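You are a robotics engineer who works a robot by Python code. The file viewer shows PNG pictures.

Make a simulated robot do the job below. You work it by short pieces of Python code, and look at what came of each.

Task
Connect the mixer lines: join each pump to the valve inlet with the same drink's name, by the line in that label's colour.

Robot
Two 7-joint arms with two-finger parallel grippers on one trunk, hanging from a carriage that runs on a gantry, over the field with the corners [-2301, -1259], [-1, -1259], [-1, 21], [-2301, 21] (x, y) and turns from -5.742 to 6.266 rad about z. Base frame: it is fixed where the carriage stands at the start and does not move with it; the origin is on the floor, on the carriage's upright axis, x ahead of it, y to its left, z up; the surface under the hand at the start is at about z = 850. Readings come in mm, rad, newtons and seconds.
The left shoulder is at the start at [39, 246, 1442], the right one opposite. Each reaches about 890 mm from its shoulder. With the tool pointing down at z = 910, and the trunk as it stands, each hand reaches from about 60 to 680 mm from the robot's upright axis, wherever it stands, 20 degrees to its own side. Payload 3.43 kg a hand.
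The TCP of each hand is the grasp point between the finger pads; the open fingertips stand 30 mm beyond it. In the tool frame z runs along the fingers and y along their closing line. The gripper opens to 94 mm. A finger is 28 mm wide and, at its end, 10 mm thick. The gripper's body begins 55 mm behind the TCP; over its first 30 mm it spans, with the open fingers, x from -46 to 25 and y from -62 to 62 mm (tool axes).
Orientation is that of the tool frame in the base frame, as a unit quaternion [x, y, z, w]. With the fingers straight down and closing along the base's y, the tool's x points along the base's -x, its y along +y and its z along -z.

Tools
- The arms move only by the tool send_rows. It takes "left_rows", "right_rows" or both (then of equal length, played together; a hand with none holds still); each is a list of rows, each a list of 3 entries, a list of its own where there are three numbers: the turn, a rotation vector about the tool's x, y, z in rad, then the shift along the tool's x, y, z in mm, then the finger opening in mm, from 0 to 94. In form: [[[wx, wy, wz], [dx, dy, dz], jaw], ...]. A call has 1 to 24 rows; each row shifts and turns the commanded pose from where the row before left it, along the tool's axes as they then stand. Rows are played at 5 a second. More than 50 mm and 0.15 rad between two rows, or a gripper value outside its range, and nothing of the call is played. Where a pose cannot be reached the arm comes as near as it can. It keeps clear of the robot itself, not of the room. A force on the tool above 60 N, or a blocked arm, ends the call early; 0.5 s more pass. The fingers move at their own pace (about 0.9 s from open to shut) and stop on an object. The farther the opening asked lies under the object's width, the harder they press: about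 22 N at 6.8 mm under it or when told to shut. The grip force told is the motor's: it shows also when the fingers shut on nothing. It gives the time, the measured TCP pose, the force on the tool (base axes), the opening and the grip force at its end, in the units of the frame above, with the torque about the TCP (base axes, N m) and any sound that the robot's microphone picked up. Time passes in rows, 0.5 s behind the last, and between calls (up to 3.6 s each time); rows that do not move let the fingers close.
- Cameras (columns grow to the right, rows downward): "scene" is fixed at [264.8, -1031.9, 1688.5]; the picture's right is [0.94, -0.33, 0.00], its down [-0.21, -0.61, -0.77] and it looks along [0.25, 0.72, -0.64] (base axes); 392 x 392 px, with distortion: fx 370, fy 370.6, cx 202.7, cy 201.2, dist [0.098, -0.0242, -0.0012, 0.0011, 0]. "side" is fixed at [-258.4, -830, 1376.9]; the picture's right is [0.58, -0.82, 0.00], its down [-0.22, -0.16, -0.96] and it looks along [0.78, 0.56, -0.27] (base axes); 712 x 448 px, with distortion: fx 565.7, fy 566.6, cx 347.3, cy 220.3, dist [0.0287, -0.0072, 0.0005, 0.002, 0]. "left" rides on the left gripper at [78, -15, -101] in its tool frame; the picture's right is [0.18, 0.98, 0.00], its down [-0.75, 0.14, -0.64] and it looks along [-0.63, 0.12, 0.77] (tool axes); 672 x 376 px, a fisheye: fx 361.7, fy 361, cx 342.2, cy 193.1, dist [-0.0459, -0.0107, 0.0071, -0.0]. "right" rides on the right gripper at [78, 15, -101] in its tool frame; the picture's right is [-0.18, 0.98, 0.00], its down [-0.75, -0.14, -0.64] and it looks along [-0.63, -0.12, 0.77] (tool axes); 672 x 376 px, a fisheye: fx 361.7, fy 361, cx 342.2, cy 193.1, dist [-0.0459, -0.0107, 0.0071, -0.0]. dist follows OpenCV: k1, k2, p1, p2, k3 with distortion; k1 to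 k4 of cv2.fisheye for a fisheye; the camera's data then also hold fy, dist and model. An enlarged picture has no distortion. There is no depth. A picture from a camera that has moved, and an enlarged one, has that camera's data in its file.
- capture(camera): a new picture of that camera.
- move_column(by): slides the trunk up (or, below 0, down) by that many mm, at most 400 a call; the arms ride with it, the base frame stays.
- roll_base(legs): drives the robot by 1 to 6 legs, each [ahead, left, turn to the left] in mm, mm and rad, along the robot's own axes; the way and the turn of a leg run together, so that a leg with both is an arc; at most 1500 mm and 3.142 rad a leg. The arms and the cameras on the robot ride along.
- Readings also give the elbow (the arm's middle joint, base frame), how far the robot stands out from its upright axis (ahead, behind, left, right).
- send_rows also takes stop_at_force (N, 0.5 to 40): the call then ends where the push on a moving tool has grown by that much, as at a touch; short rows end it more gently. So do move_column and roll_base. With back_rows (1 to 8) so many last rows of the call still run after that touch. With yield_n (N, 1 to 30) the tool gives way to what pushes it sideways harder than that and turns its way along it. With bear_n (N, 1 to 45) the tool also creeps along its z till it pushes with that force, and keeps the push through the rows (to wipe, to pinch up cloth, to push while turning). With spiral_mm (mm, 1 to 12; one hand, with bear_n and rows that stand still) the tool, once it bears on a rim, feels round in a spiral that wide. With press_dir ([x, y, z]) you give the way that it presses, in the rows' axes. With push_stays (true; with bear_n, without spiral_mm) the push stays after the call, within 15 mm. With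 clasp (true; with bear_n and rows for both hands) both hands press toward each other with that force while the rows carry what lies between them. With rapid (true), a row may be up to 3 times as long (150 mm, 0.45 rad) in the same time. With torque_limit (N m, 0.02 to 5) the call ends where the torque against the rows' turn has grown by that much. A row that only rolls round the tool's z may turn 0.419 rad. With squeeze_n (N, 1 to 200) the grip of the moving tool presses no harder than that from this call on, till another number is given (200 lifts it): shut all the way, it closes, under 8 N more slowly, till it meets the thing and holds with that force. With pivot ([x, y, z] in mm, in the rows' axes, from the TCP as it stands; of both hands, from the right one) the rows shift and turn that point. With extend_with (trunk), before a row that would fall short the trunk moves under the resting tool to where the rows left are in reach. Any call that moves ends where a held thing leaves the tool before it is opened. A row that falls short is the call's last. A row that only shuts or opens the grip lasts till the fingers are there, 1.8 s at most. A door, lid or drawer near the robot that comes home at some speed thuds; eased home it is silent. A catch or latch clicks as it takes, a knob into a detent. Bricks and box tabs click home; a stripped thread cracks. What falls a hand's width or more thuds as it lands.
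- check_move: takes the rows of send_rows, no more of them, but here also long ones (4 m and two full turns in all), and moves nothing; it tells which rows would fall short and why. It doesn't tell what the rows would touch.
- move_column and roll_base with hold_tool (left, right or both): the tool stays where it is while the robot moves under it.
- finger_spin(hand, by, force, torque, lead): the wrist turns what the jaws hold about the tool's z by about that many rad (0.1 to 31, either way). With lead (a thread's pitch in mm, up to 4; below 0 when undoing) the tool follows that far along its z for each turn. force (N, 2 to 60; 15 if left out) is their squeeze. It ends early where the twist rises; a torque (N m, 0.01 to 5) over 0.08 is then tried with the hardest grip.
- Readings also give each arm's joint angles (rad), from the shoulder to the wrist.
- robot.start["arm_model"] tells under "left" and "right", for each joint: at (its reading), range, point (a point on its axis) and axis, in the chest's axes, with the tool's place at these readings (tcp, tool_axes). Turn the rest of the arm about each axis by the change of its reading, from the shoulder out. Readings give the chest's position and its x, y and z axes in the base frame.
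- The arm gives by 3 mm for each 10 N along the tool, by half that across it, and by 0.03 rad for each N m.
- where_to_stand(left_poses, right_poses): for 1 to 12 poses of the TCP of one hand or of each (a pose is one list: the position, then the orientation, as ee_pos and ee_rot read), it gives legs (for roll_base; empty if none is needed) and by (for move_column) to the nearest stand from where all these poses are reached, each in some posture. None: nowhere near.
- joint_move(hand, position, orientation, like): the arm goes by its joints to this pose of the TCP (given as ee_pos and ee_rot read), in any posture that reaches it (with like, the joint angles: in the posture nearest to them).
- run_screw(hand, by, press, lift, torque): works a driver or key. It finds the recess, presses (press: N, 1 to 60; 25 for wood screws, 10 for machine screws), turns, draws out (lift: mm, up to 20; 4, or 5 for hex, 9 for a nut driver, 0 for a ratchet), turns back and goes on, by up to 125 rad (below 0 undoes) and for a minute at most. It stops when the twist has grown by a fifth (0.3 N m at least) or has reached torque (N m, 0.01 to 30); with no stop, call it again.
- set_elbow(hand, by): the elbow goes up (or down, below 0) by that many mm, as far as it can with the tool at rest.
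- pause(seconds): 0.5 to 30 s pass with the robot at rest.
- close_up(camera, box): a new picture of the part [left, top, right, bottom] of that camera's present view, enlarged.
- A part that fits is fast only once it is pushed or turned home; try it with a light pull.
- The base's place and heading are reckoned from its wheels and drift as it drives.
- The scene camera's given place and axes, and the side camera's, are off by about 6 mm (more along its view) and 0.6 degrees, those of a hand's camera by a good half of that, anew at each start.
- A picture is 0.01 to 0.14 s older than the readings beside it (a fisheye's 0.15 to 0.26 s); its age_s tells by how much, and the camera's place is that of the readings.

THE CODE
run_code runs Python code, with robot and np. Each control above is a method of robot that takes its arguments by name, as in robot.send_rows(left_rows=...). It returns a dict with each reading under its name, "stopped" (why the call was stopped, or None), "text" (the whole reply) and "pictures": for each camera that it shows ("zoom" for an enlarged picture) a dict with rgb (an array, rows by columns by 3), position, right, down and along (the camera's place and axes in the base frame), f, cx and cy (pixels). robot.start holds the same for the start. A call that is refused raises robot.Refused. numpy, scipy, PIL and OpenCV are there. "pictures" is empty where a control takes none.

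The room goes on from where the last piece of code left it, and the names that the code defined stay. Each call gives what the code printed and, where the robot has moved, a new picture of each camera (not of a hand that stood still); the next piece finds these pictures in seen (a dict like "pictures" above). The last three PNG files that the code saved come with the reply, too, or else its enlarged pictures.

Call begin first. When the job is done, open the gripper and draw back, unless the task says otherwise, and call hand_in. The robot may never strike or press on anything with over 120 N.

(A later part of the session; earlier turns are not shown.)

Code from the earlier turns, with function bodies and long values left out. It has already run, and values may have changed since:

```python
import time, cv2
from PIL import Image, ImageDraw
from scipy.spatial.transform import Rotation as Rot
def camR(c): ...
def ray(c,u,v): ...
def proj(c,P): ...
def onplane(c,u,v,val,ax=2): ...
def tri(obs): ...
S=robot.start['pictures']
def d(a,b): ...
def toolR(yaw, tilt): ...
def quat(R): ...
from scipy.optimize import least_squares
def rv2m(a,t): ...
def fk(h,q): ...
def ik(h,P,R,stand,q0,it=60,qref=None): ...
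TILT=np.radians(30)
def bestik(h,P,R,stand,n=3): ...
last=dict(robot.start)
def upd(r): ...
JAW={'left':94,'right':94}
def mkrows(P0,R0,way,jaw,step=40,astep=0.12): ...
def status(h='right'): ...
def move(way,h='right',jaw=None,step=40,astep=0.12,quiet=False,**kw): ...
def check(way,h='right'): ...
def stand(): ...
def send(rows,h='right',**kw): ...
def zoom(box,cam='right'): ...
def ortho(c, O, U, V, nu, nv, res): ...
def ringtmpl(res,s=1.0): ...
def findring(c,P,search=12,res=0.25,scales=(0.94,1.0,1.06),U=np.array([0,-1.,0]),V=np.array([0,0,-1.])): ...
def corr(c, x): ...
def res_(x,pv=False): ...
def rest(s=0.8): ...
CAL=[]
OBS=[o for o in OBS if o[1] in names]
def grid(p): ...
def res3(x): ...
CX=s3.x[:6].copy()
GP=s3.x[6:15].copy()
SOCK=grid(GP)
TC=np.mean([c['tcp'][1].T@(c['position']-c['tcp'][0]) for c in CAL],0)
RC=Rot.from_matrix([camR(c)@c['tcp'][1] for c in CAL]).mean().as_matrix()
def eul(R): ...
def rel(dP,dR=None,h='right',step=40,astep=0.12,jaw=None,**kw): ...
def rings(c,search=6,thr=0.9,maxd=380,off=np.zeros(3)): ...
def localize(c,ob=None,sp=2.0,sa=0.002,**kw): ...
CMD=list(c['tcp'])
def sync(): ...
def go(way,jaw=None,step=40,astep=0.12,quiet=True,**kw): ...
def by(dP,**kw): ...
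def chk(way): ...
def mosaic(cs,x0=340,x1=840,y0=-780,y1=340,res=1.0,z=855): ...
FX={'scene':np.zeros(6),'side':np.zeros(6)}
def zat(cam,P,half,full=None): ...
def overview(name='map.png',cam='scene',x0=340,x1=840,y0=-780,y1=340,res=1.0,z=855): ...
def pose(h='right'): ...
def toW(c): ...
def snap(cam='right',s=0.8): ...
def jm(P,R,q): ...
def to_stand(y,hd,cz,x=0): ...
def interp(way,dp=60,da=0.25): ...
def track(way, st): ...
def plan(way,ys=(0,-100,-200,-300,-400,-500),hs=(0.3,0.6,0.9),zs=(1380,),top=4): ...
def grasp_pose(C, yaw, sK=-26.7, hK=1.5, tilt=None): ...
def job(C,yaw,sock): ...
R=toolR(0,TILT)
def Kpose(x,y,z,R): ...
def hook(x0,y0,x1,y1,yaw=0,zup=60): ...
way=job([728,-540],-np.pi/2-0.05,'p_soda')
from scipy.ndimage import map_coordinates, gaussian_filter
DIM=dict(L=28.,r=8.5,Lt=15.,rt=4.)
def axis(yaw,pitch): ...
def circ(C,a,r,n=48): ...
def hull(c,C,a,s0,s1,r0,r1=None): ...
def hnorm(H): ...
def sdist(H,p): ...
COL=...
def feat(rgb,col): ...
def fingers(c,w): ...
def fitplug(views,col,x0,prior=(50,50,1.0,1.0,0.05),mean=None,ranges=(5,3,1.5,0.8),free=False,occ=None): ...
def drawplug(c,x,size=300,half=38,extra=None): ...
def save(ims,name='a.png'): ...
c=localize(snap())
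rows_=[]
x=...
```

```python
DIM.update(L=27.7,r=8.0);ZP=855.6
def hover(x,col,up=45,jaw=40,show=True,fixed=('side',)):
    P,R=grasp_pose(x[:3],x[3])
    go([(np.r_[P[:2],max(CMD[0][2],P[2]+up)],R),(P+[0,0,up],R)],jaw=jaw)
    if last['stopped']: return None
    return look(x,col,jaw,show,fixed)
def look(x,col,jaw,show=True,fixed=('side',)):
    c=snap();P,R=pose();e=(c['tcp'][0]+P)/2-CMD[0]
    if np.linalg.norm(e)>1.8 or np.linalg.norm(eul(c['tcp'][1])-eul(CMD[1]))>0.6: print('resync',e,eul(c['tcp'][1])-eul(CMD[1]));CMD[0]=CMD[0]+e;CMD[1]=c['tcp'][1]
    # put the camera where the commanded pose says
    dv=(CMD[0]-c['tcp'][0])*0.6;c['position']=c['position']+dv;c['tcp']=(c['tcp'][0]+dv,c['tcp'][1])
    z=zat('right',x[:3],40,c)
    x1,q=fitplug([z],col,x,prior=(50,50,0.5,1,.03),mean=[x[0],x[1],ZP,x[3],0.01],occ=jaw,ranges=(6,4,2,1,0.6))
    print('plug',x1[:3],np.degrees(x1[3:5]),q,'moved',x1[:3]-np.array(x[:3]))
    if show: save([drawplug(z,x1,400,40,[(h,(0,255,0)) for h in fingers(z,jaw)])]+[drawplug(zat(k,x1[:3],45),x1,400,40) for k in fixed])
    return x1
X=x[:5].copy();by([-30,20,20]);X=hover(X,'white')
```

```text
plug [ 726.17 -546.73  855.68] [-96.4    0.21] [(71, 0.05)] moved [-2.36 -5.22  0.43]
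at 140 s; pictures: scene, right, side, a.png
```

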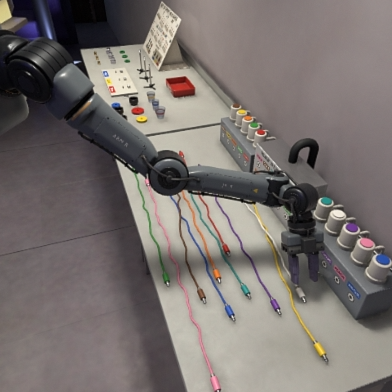

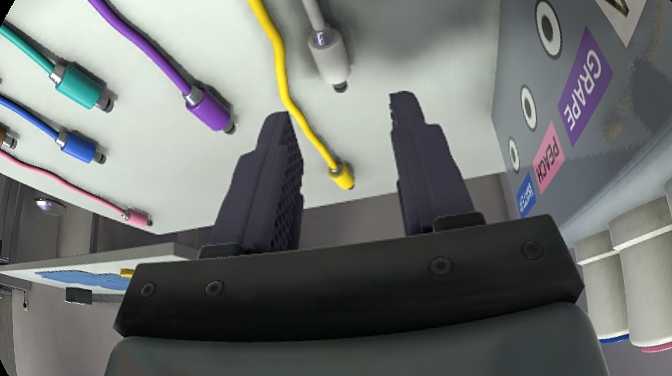

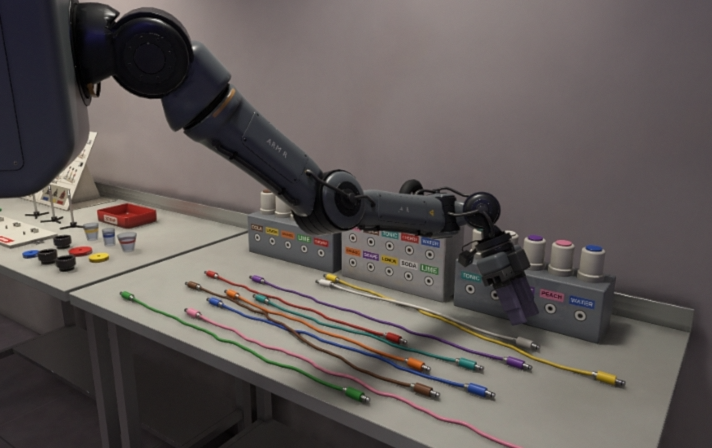

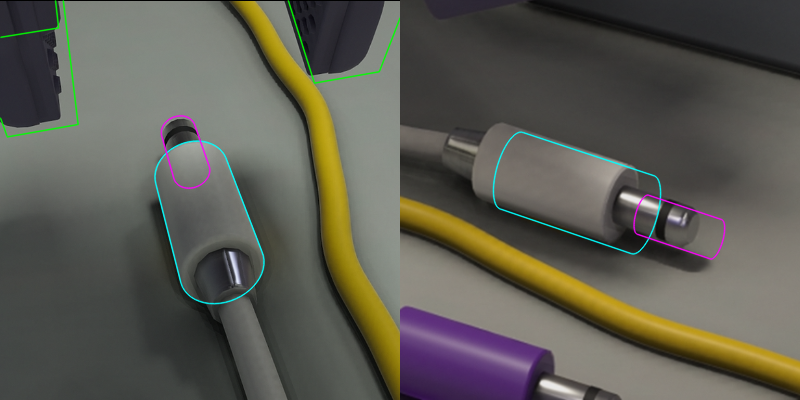

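```python
def rawsnap():
    rest(0.8);c=dict(robot.capture(camera='right')['pictures']['right']);c['tcp']=pose();c['cmd']=(CMD[0].copy(),CMD[1].copy());return c
CAL2=[rawsnap()]
by([-20,0,60],jaw=94)
for P,yaw,tl,roll in [([720,-480,980],-60,30,0),([720,-330,990],-75,30,0),([720,-230,980],-55,30,0),([700,-200,1000],0,30,50),([700,-200,1000],0,60,35),([700,-180,960],0,65,0),([700,-180,1000],0,60,-35),([700,-180,1000],0,30,-45),([720,-180,980],50,30,0),([720,-100,990],70,30,0),([720,-20,980],55,30,0),([740,-100,1020],0,5,0),([700,-300,980],0,30,0)]:
    R=Rot.from_euler('x',roll,degrees=True).as_matrix()@toolR(np.radians(yaw),np.radians(tl))
    t=chk([(P,R)])
    if 'every row' not in t: print('skip',P,yaw,tl,roll,t[:120]);continue
    go([(P,R)])
    if last['stopped']:break
    CAL2.append(rawsnap())
OBS2=list(OBS);ALL=CAL+CAL2
for k,c in enumerate(CAL2):
    ob=rings(corr(c,CX),search=12,thr=0.88,maxd=340);print(k,[o[0] for o in ob],np.mean([o[2]-SOCK[o[0]] for o in ob],0) if ob else '')
    OBS2+=[(len(CAL)+k,o[0],o[1]) for o in ob]
def avgcam(c):
    c=dict(c);P,R=c['tcp'];Rr=camR(c).T@RC;c['position']=(np.array(c['position'])+P+Rr@TC)/2;return c
ALLA=[avgcam(c) for c in ALL]
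def res4(x):
    G=grid(x[6:15]);out=[]
    cs=[corr(corr(c,x[:6]),x[15+6*k:][:6]) for k,c in enumerate(ALLA)]
    for k,c in enumerate(cs):
        o=[o for o in OBS2 if o[0]==k]
        if o: out+=list(((np.atleast_2d(proj(c,[G[a[1]] for a in o]))-[a[2] for a in o])/0.1).ravel())
    out+=list(x[:3]/4)+list(x[3:6]/0.007)+list((x[15:].reshape(-1,6)/[.45,.45,.45,.0015,.0015,.0015]).ravel())
    return np.array(out)
s4=least_squares(res4,np.r_[CX,GP,np.zeros(6*len(ALL))],x_scale='jac',loss='soft_l1',f_scale=2,max_nfev=30)
C=np.linalg.inv(s4.jac.T@s4.jac);sd=np.sqrt(np.diag(C))
print(np.sqrt(np.mean(res4(s4.x)[:2*len(OBS2)]**2))*0.1,s4.x[:3],np.degrees(s4.x[3:6]),s4.x[6:15],np.degrees(s4.x[9]));print(sd[:15]*np.r_[1,1,1,57,57,57,1,1,1,57,1,1,1,1,1])
print(s4.x[15:].reshape(-1,6)[12:]*[1,1,1,57,57,57])
```

```text
skip [700, -180, 960] 0 65 0 right hand would fall short: row 1, 2 (row 1: joint 3 at its end (1 is at the shoulder); short by 6.0 mm and 0.07 rad; a
skip [720, -180, 980] 50 30 0 right hand would fall short: row 3 (row 3: joint 5, 7 at its end (1 is at the shoulder); short by 5.0 mm and 0.209 rad; 
skip [720, -100, 990] 70 30 0 right hand would fall short: row 4 (row 4: joint 5, 7 at its end (1 is at the shoulder); short by 22.0 mm and 0.401 rad;
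0 ['p_peach'] [0.   1.37 1.53]
1 ['p_soda', 'p_peach'] [0.   1.17 2.37]
2 ['v_water'] [ 0.   -0.81  1.38]
3 ['v_cola', 'v_tonic', 'v_water', 'v_lemon', 'v_soda', 'v_lime'] [ 0.   -1.24  1.45]
4 ['v_peach', 'v_cola', 'v_tonic', 'v_orange', 'v_grape', 'v_lemon'] [0.   0.65 2.93]
5 ['p_tonic', 'v_cola', 'v_tonic', 'v_cherry', 'v_lemon', 'v_soda', 'v_lime'] [0.   1.49 1.96]
6 ['p_cherry', 'v_tonic', 'v_cherry', 'v_water', 'v_orange', 'v_grape'] [ 0.   -1.53  0.99]
7 ['p_cherry', 'v_tonic', 'v_cherry', 'v_water', 'v_soda', 'v_lime'] [ 0.   -0.49 -0.34]
8 ['p_cherry', 'p_lime', 'p_orange', 'v_peach', 'v_cola', 'v_orange', 'v_grape'] [ 0.    0.3  -0.25]
9 ['p_lime', 'v_peach', 'v_cola', 'v_water', 'v_orange', 'v_grape'] [ 0.    0.96 -0.43]
10 ['v_peach', 'v_cola', 'v_cherry', 'v_water', 'v_orange', 'v_grape', 'v_soda', 'v_lime'] [0.   0.57 0.26]
0.03265077150550098 [-0.02  2.56 -0.21] [0.31 0.14 0.09] [ 814.55 -188.89  895.29    0.     52.02   63.05   56.03  203.09    5.  ] 0.010339064842437658
[0.25 0.33 0.25 0.04 0.05 0.03 0.33 0.27 0.36 0.05 0.07 0.09 0.11 0.27 0.03]
[[ 0.03 -0.34 -0.1  -0.03 -0.01  0.02]
 [-0.43 -0.28  0.17 -0.02  0.04  0.04]
 [-0.04  0.02  0.04  0.    0.01  0.  ]
 [ 0.16 -0.33 -0.36 -0.02 -0.11 -0.02]
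 [-0.28 -0.04 -0.42 -0.04  0.01  0.05]
 [-0.22  0.06 -0.14  0.03  0.07  0.01]
 [ 0.57  0.01  0.3  -0.03  0.05 -0.06]
 [-0.23  0.23  0.04 -0.04  0.04  0.02]
 [ 0.42 -0.05 -0.52  0.02 -0.01 -0.  ]
 [-0.3   0.   -0.51  0.05  0.02 -0.01]
 [-0.5   0.38 -0.09  0.02 -0.04  0.01]]
at 169 s; pictures: scene, right, side
```

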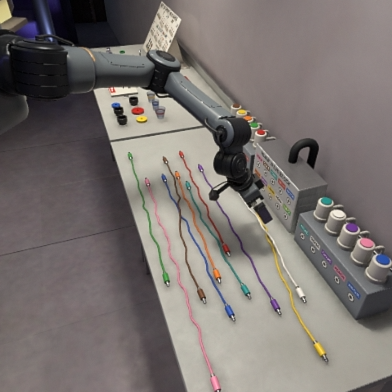

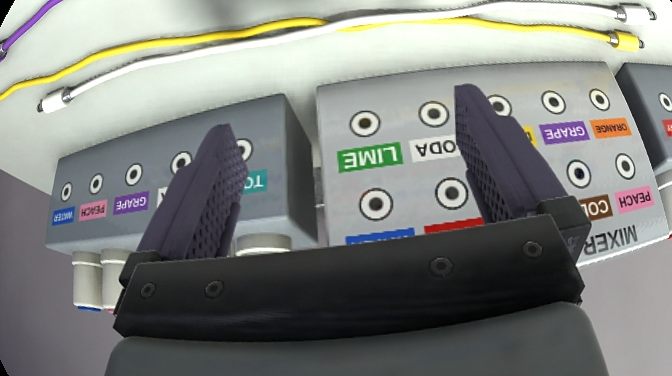

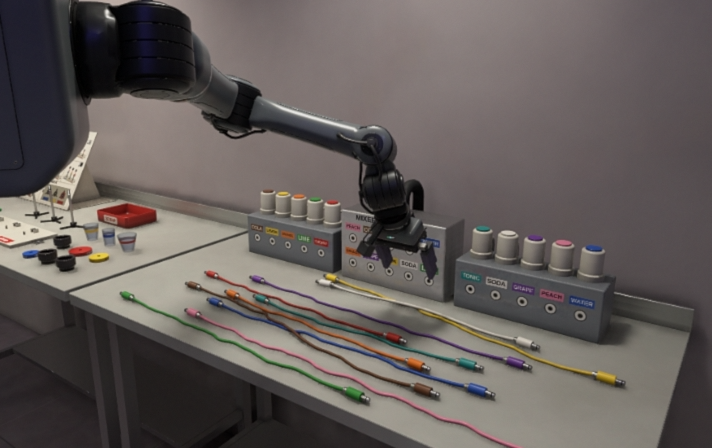

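```python
dG=s4.x[6:9]-GP[:3];CX=s4.x[:6].copy();GP=s4.x[6:15].copy();GP[3]=0;SOCK=grid(GP)
for k in FX: FX[k][:3]+=camR(S[k])@dG
ZP=857.5;FACE=GP[0]
X=np.r_[x[:3]+dG,x[3:5]]
way=job(X,X[3],'p_soda');m,q=track([(way[0][0]+[-20,0,50],way[0][1])]+way,stand());print(m,q)
jm(way[0][0]+[-20,0,50],way[0][1],q);print(chk(way))
X=hover(X,'white')
```

```text
0.30483628235216154 [-0.23  0.71  0.94  1.2   0.54 -1.7   1.06]
every row is in reach
resync [ 1.8   0.04 -0.35] [-0.18  0.14  0.09]
plug [ 726.4  -545.08  857.56] [-96.47   0.08] [(74, 0.04)] moved [-1.58 -2.51  0.88]
at 176 s; pictures: scene, right, side, a.png
```

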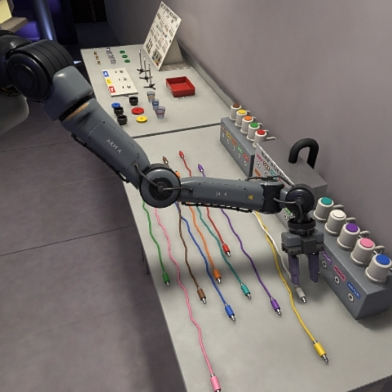

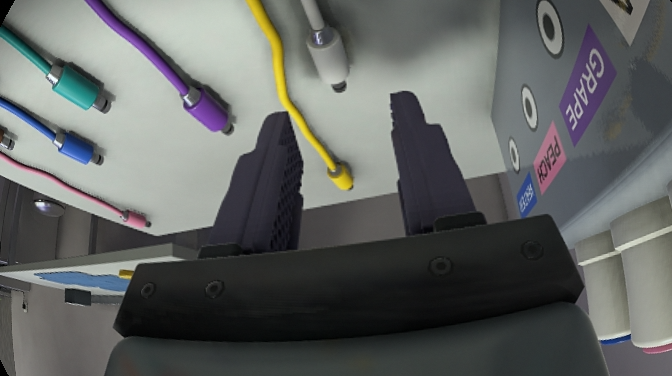

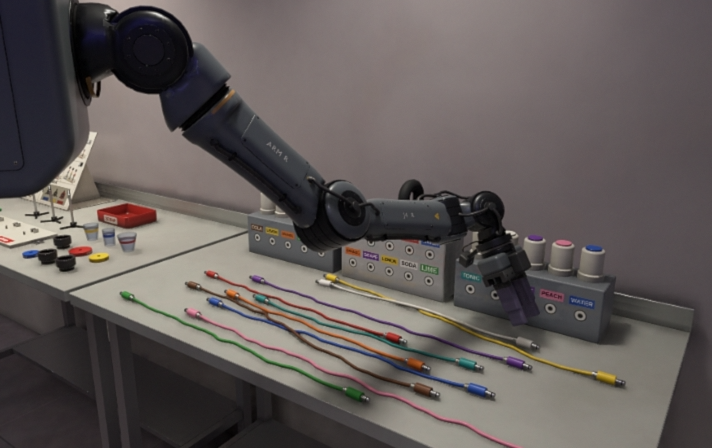

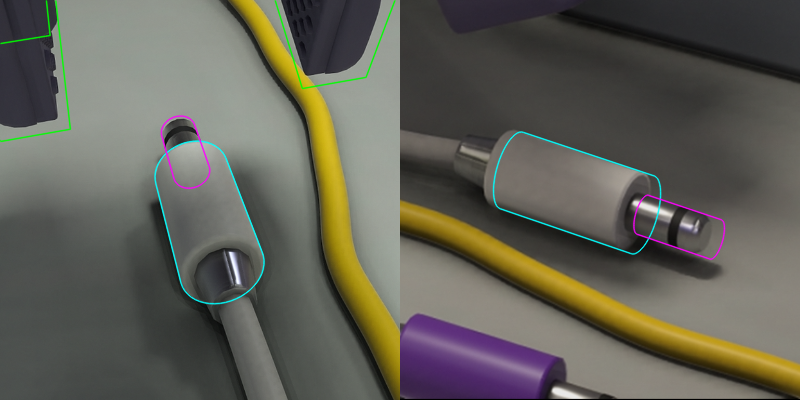

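```python
def descend(x,jaw=26,sK=-26.2):
    P,R=grasp_pose(x[:3],x[3],sK=sK,hK=0)
    go([(np.r_[P[:2],CMD[0][2]],R),(P+[0,0,16],R)],jaw=jaw);
    if last['stopped']: return False
    rest(0.5)
    go([(P+[0,0,-4],R)],step=2,stop_at_force=2.5)
    touched=bool(last['stopped']);c=snap(s=0.5);Pm=(pose()[0]+c['tcp'][0])/2
    print('touch',touched,'dev',Pm-P,last['right_contact_force'])
    CMD[0]=np.r_[P[:2],Pm[2]];CMD[1]=R
    if Pm[2]-P[2]>2.5: return False
    by([0,0,0.8]);return True
def grip(j=0,n=5): send([[[0,0,0],[0,0,0],j]]*n);JAW['right']=j
def tool2w(h,tcp):
    P,R=tcp;a=R@h[1];return np.r_[P+R@h[0],np.arctan2(a[1],a[0]),np.arcsin(a[2])]
def w2tool(x,tcp):
    P,R=tcp;return (R.T@(x[:3]-P),R.T@axis(*x[3:5]))
def descr(h):
    R=toolR(0,TILT);p=R@(h[0]-[14,0,30]);a=R@h[1]
    return 'shoulder ahead of K %.1f, side %.1f, above K %.1f, yaw %.1f pitch %.1f'%(p[0]+a[0]*14,p[1],p[2],np.degrees(np.arctan2(a[1],a[0])),np.degrees(np.arcsin(a[2])))
if descend(X):
    c=snap(s=0.5);z0=zat('right',X[:3],40,c);x0,q=fitplug([z0],'white',X,prior=(50,50,0.7,1,.03),mean=[X[0],X[1],ZP,X[3],0.01],occ=26,ranges=(4,2,1,0.6));print(descr(w2tool(x0,c['tcp'])),q)
    grip();status()
    c=snap();z=zat('right',X[:3],40,c);s_=zat('side',X[:3],45);sc_=zat('scene',X[:3],45)
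    save([drawplug(z0,x0,330,35),drawplug(z,x0,330,35),drawplug(s_,x0,330,35),drawplug(sc_,x0,330,35)])
```

```text
STOPPED stopped in row 8 (right hand): the force on the tool changed by as much as was asked; the commanded pose now lies on the row's line, as far along as the tool got
touch True dev [-0.71  1.31  5.57] [-0.1, 0.7, 0.7]
at 180 s; pictures: scene, right, side
```

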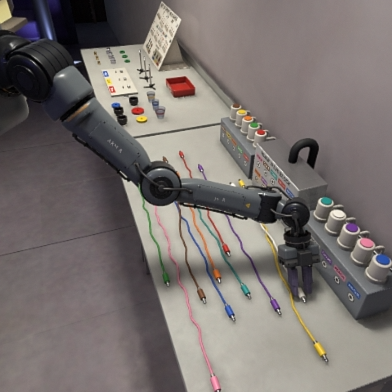

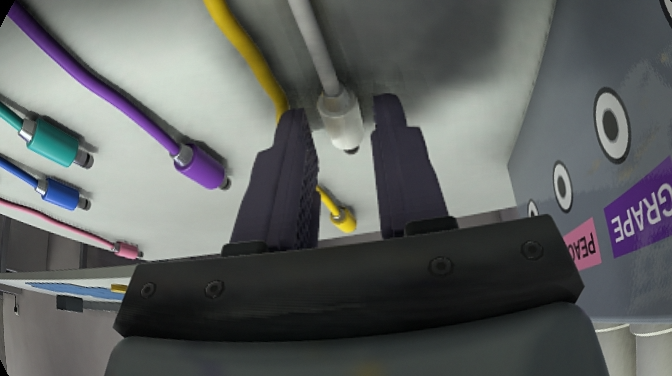

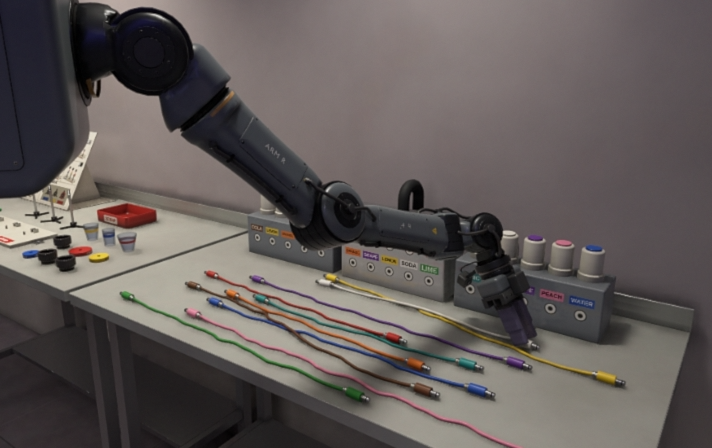

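```python
by([0,0,10])
X=look(X,'white',26,show=False)
X2=X.copy();X2[0]+=2.0
if descend(X2,jaw=20):
    c=snap(s=0.5);z0=zat('right',X[:3],40,c);x0,q=fitplug([z0],'white',X,prior=(50,50,0.7,1,.03),mean=[X[0],X[1],ZP,X[3],0.01],occ=20,ranges=(4,2,1,0.6));print(descr(w2tool(x0,c['tcp'])),q)
    grip();status()
    c=snap();z=zat('right',X[:3],40,c);s_=zat('side',X[:3],45);sc_=zat('scene',X[:3],45)
    save([drawplug(z0,x0,330,35),drawplug(z,x0,330,35),drawplug(s_,x0,330,35),drawplug(sc_,x0,330,35)])
```

```text
resync [-1.54  1.78 -1.5 ] [-0.05  0.11  0.13]
plug [ 725.35 -544.09  857.7 ] [-96.36   0.31] [(71, 0.06)] moved [-1.05  0.99  0.13]
STOPPED stopped in row 10 (right hand): the force on the tool changed by as much as was asked; the commanded pose now lies on the row's line, as far along as the tool got
touch True dev [-0.06 -1.31  0.37] [-0.7, 0.7, 1.1]
shoulder ahead of K 27.5, side -1.7, above K 6.2, yaw 0.0 pitch 1.2 [(51, 0.05)]
t188 pos [ 728.5 -531.9  882.9] yaw/tilt/roll [-96.1  29.5  -0.3] F [0.3 1.4 0.4] w 14.8 g 21.6 stop None
at 189 s; pictures: scene, right, side, a.png
```

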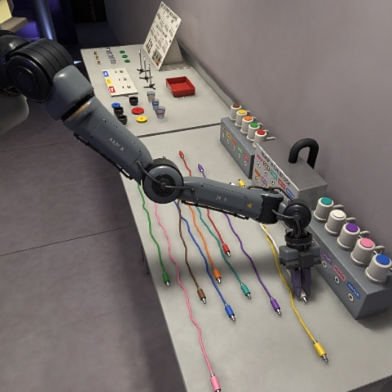

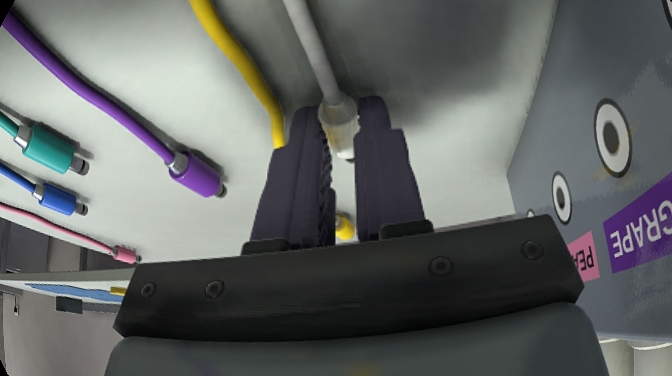

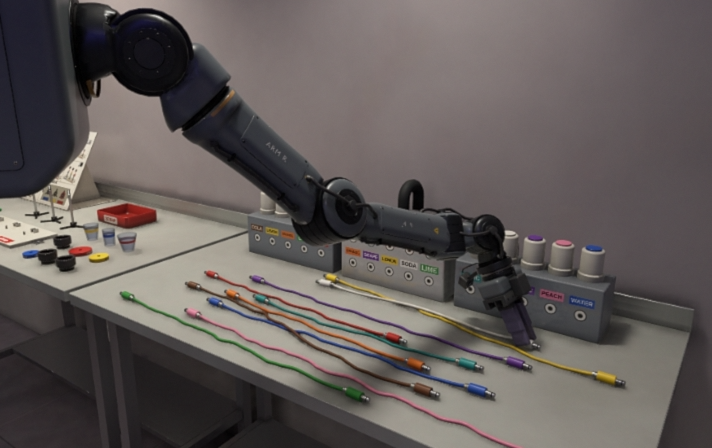

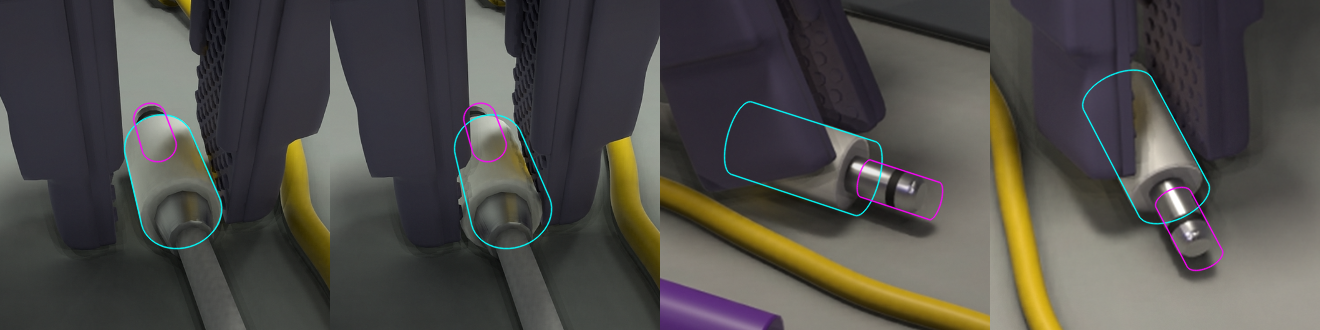

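```python
for pz in (0.7,50):
    xx,q=fitplug([z0],'white',X,prior=(50,50,pz,1,.1),mean=[X[0],X[1],ZP,X[3],0.0],occ=20,ranges=(4,2,1,0.6));print(pz,xx,descr(w2tool(xx,z0['tcp'])),q)
def boxwire(c,tcp,w):
    P,R=tcp;out=[]
    for sg in(1,-1):
        for y in (0,10):
            B=np.array([[14,sg*(w/2+y),0],[14,sg*(w/2+y),30],[-14,sg*(w/2+y),30],[-14,sg*(w/2+y),0]])
            out.append((proj(c,B@R.T+P),(0,255,0) if y==0 else (255,255,0)))
    return out
tcp=((c['tcp'][0]+pose()[0])/2,c['tcp'][1])
s2=dict(s_);s2['tcp']=tcp;sc2=dict(sc_);sc2['tcp']=tcp
xf,q=fitplug([s2,sc2],'white',x0+[1.5,2.5,0,0,0],prior=(50,50,5,.1,.1),occ=14.8,ranges=(2,1,0.6));print(xf,descr(w2tool(xf,tcp)),q)
save([drawplug(v,xf,480,30,boxwire(v,tcp,14.8)) for v in (s_,sc_,z)])
```

```text
0.7 [ 727.91 -546.58  857.7    -1.68    0.01] shoulder ahead of K 27.5, side -1.7, above K 6.2, yaw -0.0 pitch 1.1 [(51, 0.06)]
50 [ 728.4  -544.07  859.24   -1.68   -0.02] shoulder ahead of K 24.9, side -1.5, above K 7.7, yaw 0.1 pitch -0.6 [(47, 0.03)]
[ 728.08 -543.76  858.03   -1.7     0.01] shoulder ahead of K 23.9, side -0.4, above K 7.4, yaw -1.2 pitch 1.3 [(21, 0.03), (19, 0.03)]
at 189 s; pictures: a.png
```

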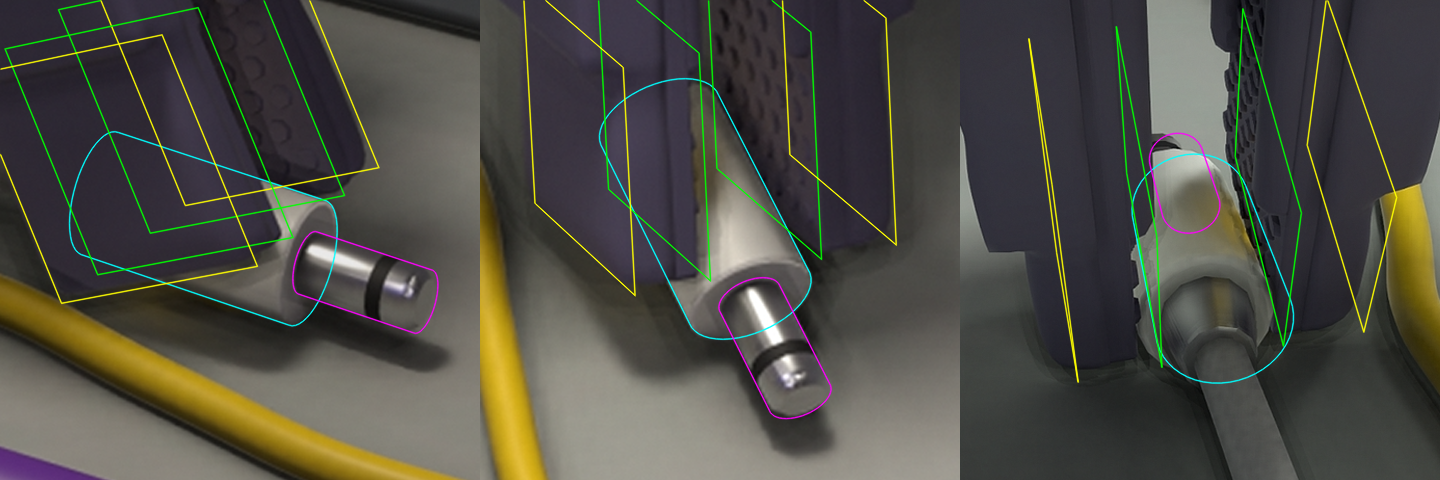

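```python
SH=27.2
def nominal(): 
    R=toolR(0,TILT);return (np.array([14,0,30.])+R.T@[SH-14,0,7.4],R.T@[1,0,0])
def lowfit(col,jaw,h0=None):
    c=snap(s=0.6);x=tool2w(h0 or nominal(),c['tcp']);z=zat('right',x[:3],36,c)
    x1,q=fitplug([z],col,x,prior=(50,50,2.5,1,.08),occ=jaw,ranges=(4,3,2,1,0.6,0.4));h=w2tool(x1,c['tcp']);print('low:',descr(h),q)
    return h,z,x1,q
def adjust(h):
    R=toolR(0,TILT);p=R@(h[0]-nominal()[0]);Rz=CMD[1]@R.T
    d_=Rz@[p[0],p[1],0];d_[2]=0
    if np.linalg.norm(d_)>0.7: by(d_);return True
    return False
grip(21,4);h,z,x1,q=lowfit('white',21);adjust(h);h,z,x1,q=lowfit('white',21)
grip();status();H=h
def inhand(col,h0,fixed=(),loc=False):
    c=snap()
    if loc:
        ob=rings(c,search=8);c=localize(c,ob);print('loc',c['n'],round(c['rms'],2),c['tcp'][0]-CMD[0],eul(c['tcp'][1]))
    R=toolR(0,TILT);p=R@(h0[0]-[14,0,30]);p[1]=0;hm=(R.T@p+[14,0,30],R.T@[1,0,0])
    x=tool2w(hm,c['tcp']);V=[zat('right',x[:3],36,c)]
    x1,q=fitplug(V,col,x,prior=(1.5,1.5,1.5,.06,.25),occ=last['right_gripper_width']-0.5,ranges=(2.5,1.5,1,0.6,0.4));h=w2tool(x1,c['tcp']);print('held:',descr(h),q)
    V+=[zat(k,x1[:3],45) for k in fixed]
    return h,V,x1,c
by([0,0,40],step=10);h1,V1,x1,c=inhand('white',H,('side',))
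def ins_pose(h,sock,gap):
    # tool pose that sets the plug's axis along +x with its tip 'gap' before the face
    R=toolR(0,TILT);a=R@h[1];ax=np.cross(a,[1,0,0]);R=Rot.from_rotvec(ax).as_matrix()@R
    C=SOCK[sock]-[gap+15+14,0,0];return C-R@h[0],R
Pi,Ri=ins_pose(H,'p_soda',12)
go([(CMD[0]+[0,0,30],CMD[1]),(Pi+[-35,0,25],Ri),(Pi,Ri)],step=25,astep=0.1,quiet=False)
h2,V2,x2,c=inhand('white',H,('side','scene'),loc=True)
Image.fromarray(np.vstack([np.hstack([drawplug(v,x1,360,34) for v in V1+V1[:1]]),np.hstack([drawplug(v,x2,360,34) for v in V2])])).save('a.png')
```

```text
low: shoulder ahead of K 25.7, side 0.4, above K 7.3, yaw -0.1 pitch -0.2 [(60, 0.02)]
low: shoulder ahead of K 27.4, side 0.0, above K 7.2, yaw -0.1 pitch -0.1 [(62, 0.01)]
t193 pos [ 730.5 -529.3  883.8] yaw/tilt/roll [-96.1  29.5  -0.3] F [-0.3 -0.1 -0.7] w 14.8 g 21.9 stop None
held: shoulder ahead of K 27.5, side 0.2, above K 7.4, yaw 0.2 pitch 0.4 [(14, 0.02)]
t200 pos [ 755.4 -448.9  927.5] yaw/tilt/roll [-0.2 29.7  0.3] F [ 0.4  0.6 -0.2] w 15.0 g 22.7 stop None
loc 6 0.03 [-0.63 -1.49  0.18] [-0.32 29.75  0.31]
held: shoulder ahead of K 27.4, side 0.2, above K 7.3, yaw -0.1 pitch 0.9 [(14, 0.03)]
at 201 s; pictures: scene, right, side, a.png
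```

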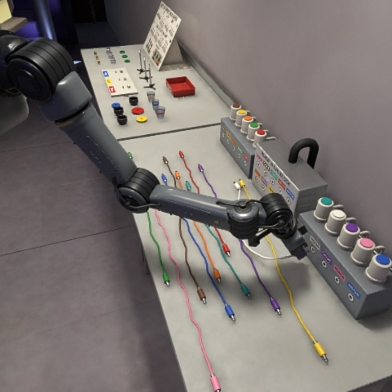

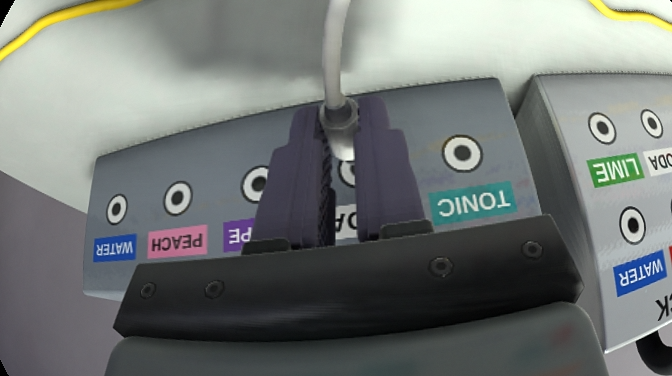

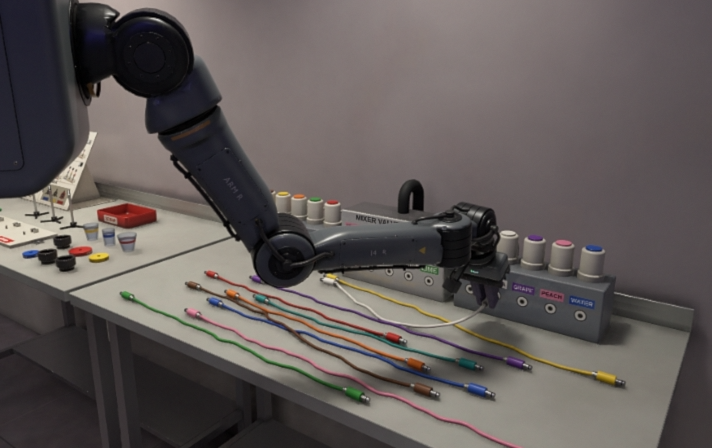

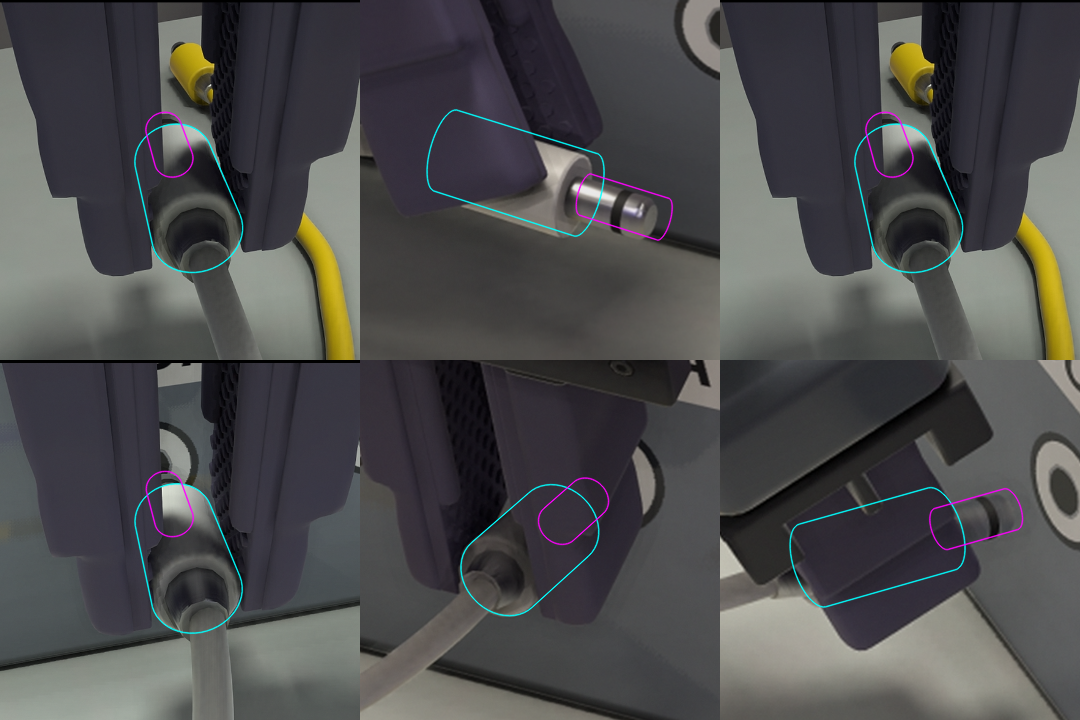

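```python
def tiperr(h,sock,c=None):
    if c is None: c=localize(snap(s=0.6),search=5)
    x=tool2w(h,c['tcp']);tip=x[:3]+axis(*x[3:5])*29
    return tip-SOCK[sock],x,c
def centre(h,sock,gap,n=3,tol=0.35):
    for i in range(n):
        e,x,c=tiperr(h,sock);print(' tip err',e,np.degrees(x[3:5]),c['n'],round(c['rms'],2))
        d_=np.array([-gap-e[0],-e[1],-e[2]])
        if abs(d_[0])<1.5 and np.abs(d_[1:]).max()<tol: break
        if i==n-1: break
        CMD[0],CMD[1]=c['tcp']
        Pi,Ri=ins_pose(h,sock,gap)
        if np.abs(x[3:5]).max()<0.012: Ri=CMD[1];Pi=CMD[0]+d_
        go([(Pi,Ri)],step=5)
    CMD[0],CMD[1]=c['tcp'];return e
H=h2
e=centre(H,'p_soda',4,n=4)
for i in range(12):
    r=by([2,0,0],step=2,stop_at_force=8)
    print(i,pose()[0],last['right_contact_force'],last['stopped'])
    if last['stopped']: break
print(r['text'].split('chest axes')[1][60:])
e,x,c=tiperr(H,'p_soda');print(e,last['right_contact_force'])
save([drawplug(v,x,400,34) for v in [zat('right',x[:3],36,c),zat('side',x[:3],45),zat('scene',x[:3],45)]])
```

```text
tip err [-12.71  -1.35   0.49] [-0.24  0.64] 6 0.03
 tip err [-3.97 -0.3   0.29] [-0.23  0.71] 6 0.04
0 [ 767.7 -447.8  926.1] [-0.4, 0.2, 0.1] None
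1 [ 769.3 -448.2  924.4] [1.2, 0.4, 0.0] None
2 [ 771.9 -446.6  925.4] [-0.3, -0.2, -0.1] None
3 [ 773.  -446.5  925.3] [0.0, 1.1, -0.1] None
4 [ 774.4 -447.6  926.4] [-2.1, 0.0, 0.8] None
5 [ 775.8 -448.2  925.6] [-5.0, 0.8, 0.8] None
6 [ 778.9 -448.4  925.7] [-2.6, 0.1, 1.1] None
7 [ 780.5 -449.   926. ] [-5.0, 0.9, 1.5] None
8 [ 779.8 -448.8  924.6] [-7.6, 1.6, 2.1] None
9 [ 781.6 -448.4  925.4] [-10.1, 2.0, 3.8] None
10 [ 783.8 -448.1  925.4] [-8.6, -0.1, 1.3] None
DEV [-4.8 -0.7 -0.6] 0.5
11 [ 784.6 -449.2  925.3] [-9.9, 1.6, 3.4] None
001, 0.0, 1.0]]
heard: snap
[16.32 -0.08 -0.44] [-8.6, 1.2, 2.9]
at 212 s; pictures: scene, right, side, a.png
```

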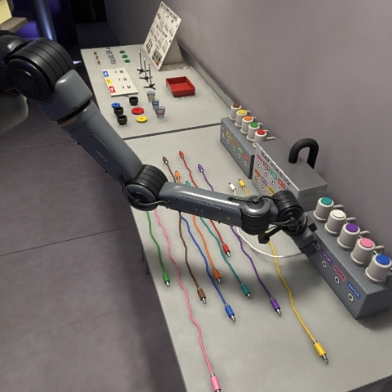

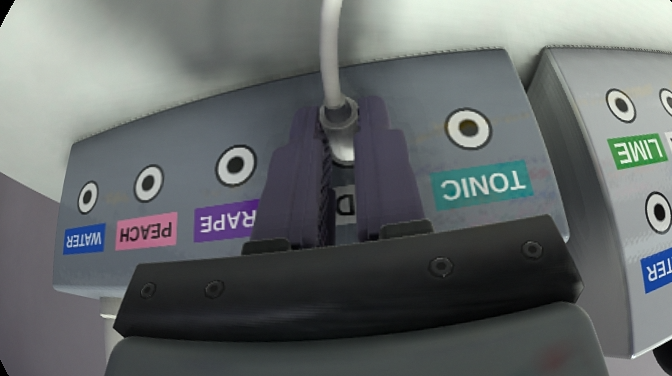

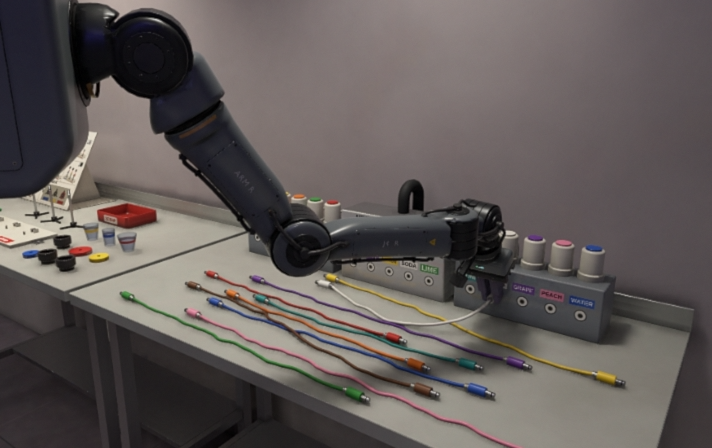

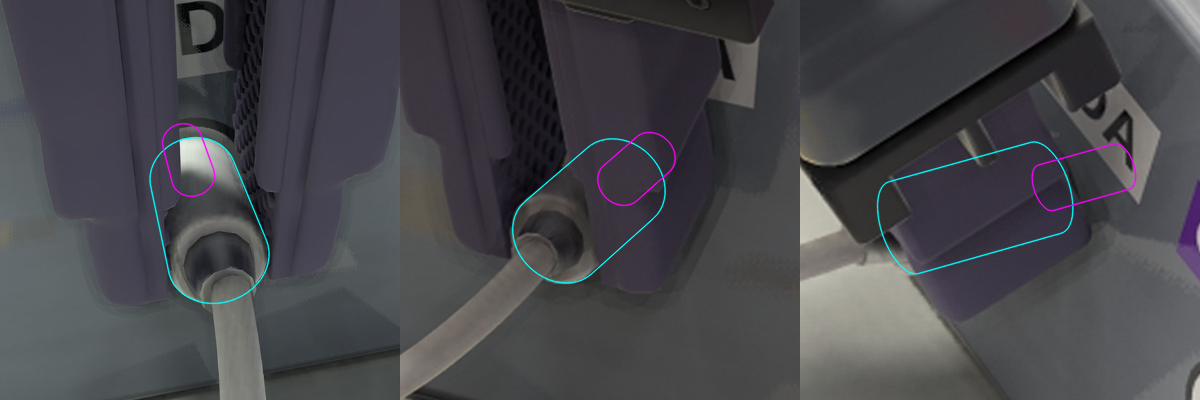

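```python
def send(rows,h='right',**kw):
    for i in range(0,len(rows),24):
        r=upd(robot.send_rows(**{h+'_rows':rows[i:i+24]},**kw))
        sh=[l for l in r['text'].split('\n') if 'out of reach' in l or 'heard' in l or 'short' in l or 'left the tool' in l]
        if sh: print('NOTE',sh);HEARD.extend(sh)
        if r['stopped']:
            if 'changed by as much' not in r['stopped']: print('STOPPED',r['stopped'])
            break
        if any('out of reach' in l for l in sh): last['stopped']='short';break
    return r
HEARD=[]
for i in range(7):
    by([-1,0,0],step=1);e,x,c=tiperr(H,'p_soda');print(i,e,last['right_contact_force'])
    if last['right_contact_force'][0]>4.5: break
```

```text
0 [16.33 -0.1  -0.48] [-7.4, 0.2, 2.6]
1 [16.33 -0.1  -0.45] [-5.6, 1.0, 1.6]
2 [16.33 -0.09 -0.49] [-2.4, 0.5, 0.2]
3 [16.37 -0.1  -0.47] [0.0, 0.3, -0.3]
4 [16.31 -0.01 -0.4 ] [2.9, -0.3, -0.5]
5 [16.3  -0.03 -0.38] [4.2, -0.2, -2.8]
6 [16.29 -0.05 -0.34] [8.5, -0.6, -2.7]
at 219 s; pictures: scene, side
```

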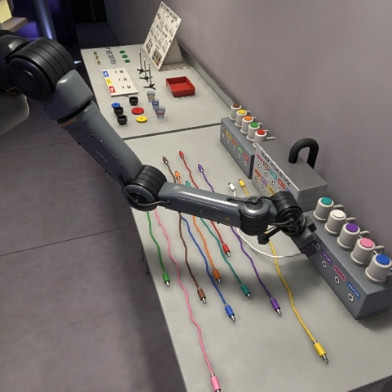

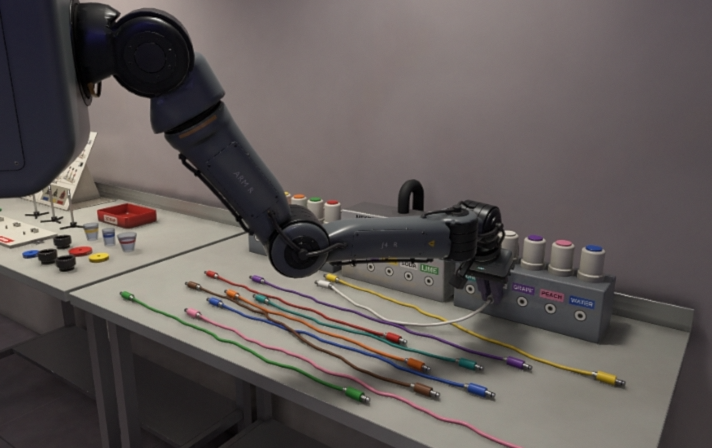

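```python
def release():
    f=last['right_contact_force'][0]
    if abs(f)>1.5: by([f/2.7,0,0],step=2)
    grip(24,4);sync()
    by([-8,0,14],step=8);by([-30,0,45],step=20);status()
def seated(sock,col,views=('scene','side'),size=330,fit=True):
    x=np.r_[SOCK[sock]-[14,0,0],0,0];c=localize(snap(),search=6)
    V=[zat('right',x[:3],36,c)]+[zat(k,x[:3],45) for k in views]
    if fit:
        x1,q=fitplug(V[:1],col,x,prior=(9,.6,.6,.03,.03),occ=last['right_gripper_width'],ranges=(3,2,1,0.6));print('seat',sock,x1[:3]-x[:3],np.degrees(x1[3:]),q,c['n'])
    return [drawplug(v,x,size,34) for v in V]
release();by([-20,30,20],jaw=60);save(seated('p_soda','white',size=400))
```

```text
t224 pos [ 746.  -447.7  984.3] yaw/tilt/roll [-0.1 30.1  0.3] F [ 0.2 -0.5 -0.5] w 23.6 g 0.0 stop None
seat p_soda [ 0.78  0.3  -0.19] [-0.21 -0.08] [(76, 0.01)] 11
at 226 s; pictures: scene, right, side, a.png
```

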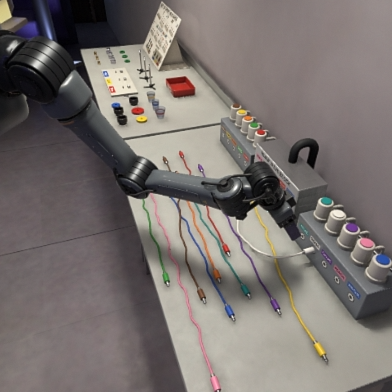

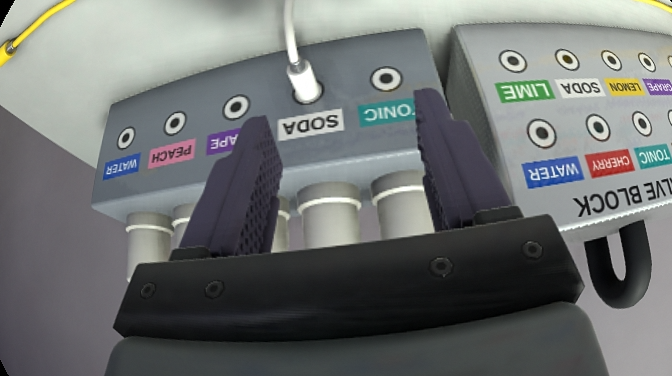

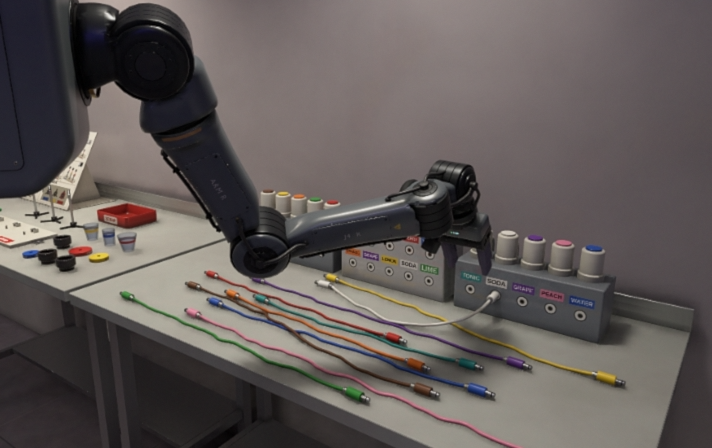

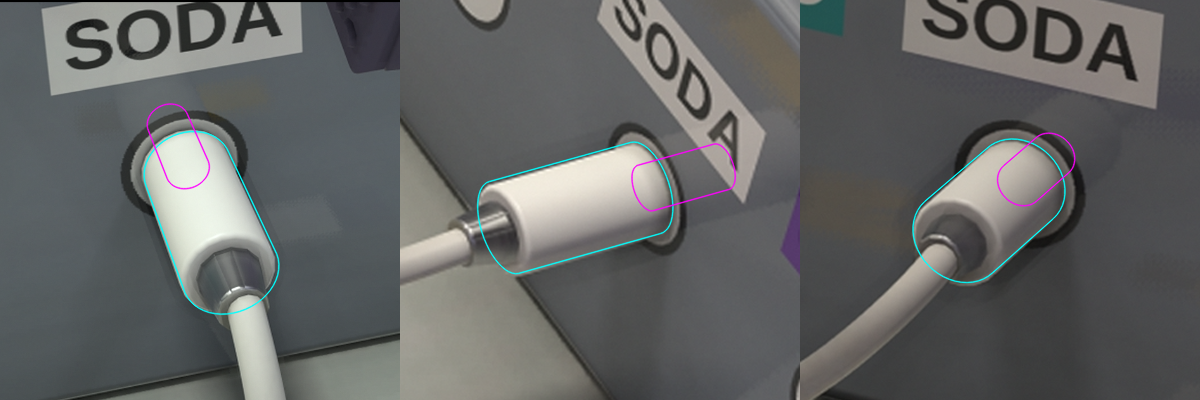

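```python
def park(P=(600,200,1150)):
    st=stand();P=np.array([P[0],P[1]+min(0,st[1]+60)*0.8,P[2]]);R=toolR(0.4,np.radians(30))
    if CMD[0][2]<1040 or CMD[0][0]>720: go([(np.array([min(CMD[0][0],700),CMD[0][1],max(CMD[0][2],1040)]),None)])
    s=ik('right',P,R,st,[0.9,0.8,0.2,1.4,0,-0.8,0.3]);jm(P,R,s[0]);rest(0.5)
park();_=overview()
```

```text
at 231 s; pictures: scene, right, side, map.png
```

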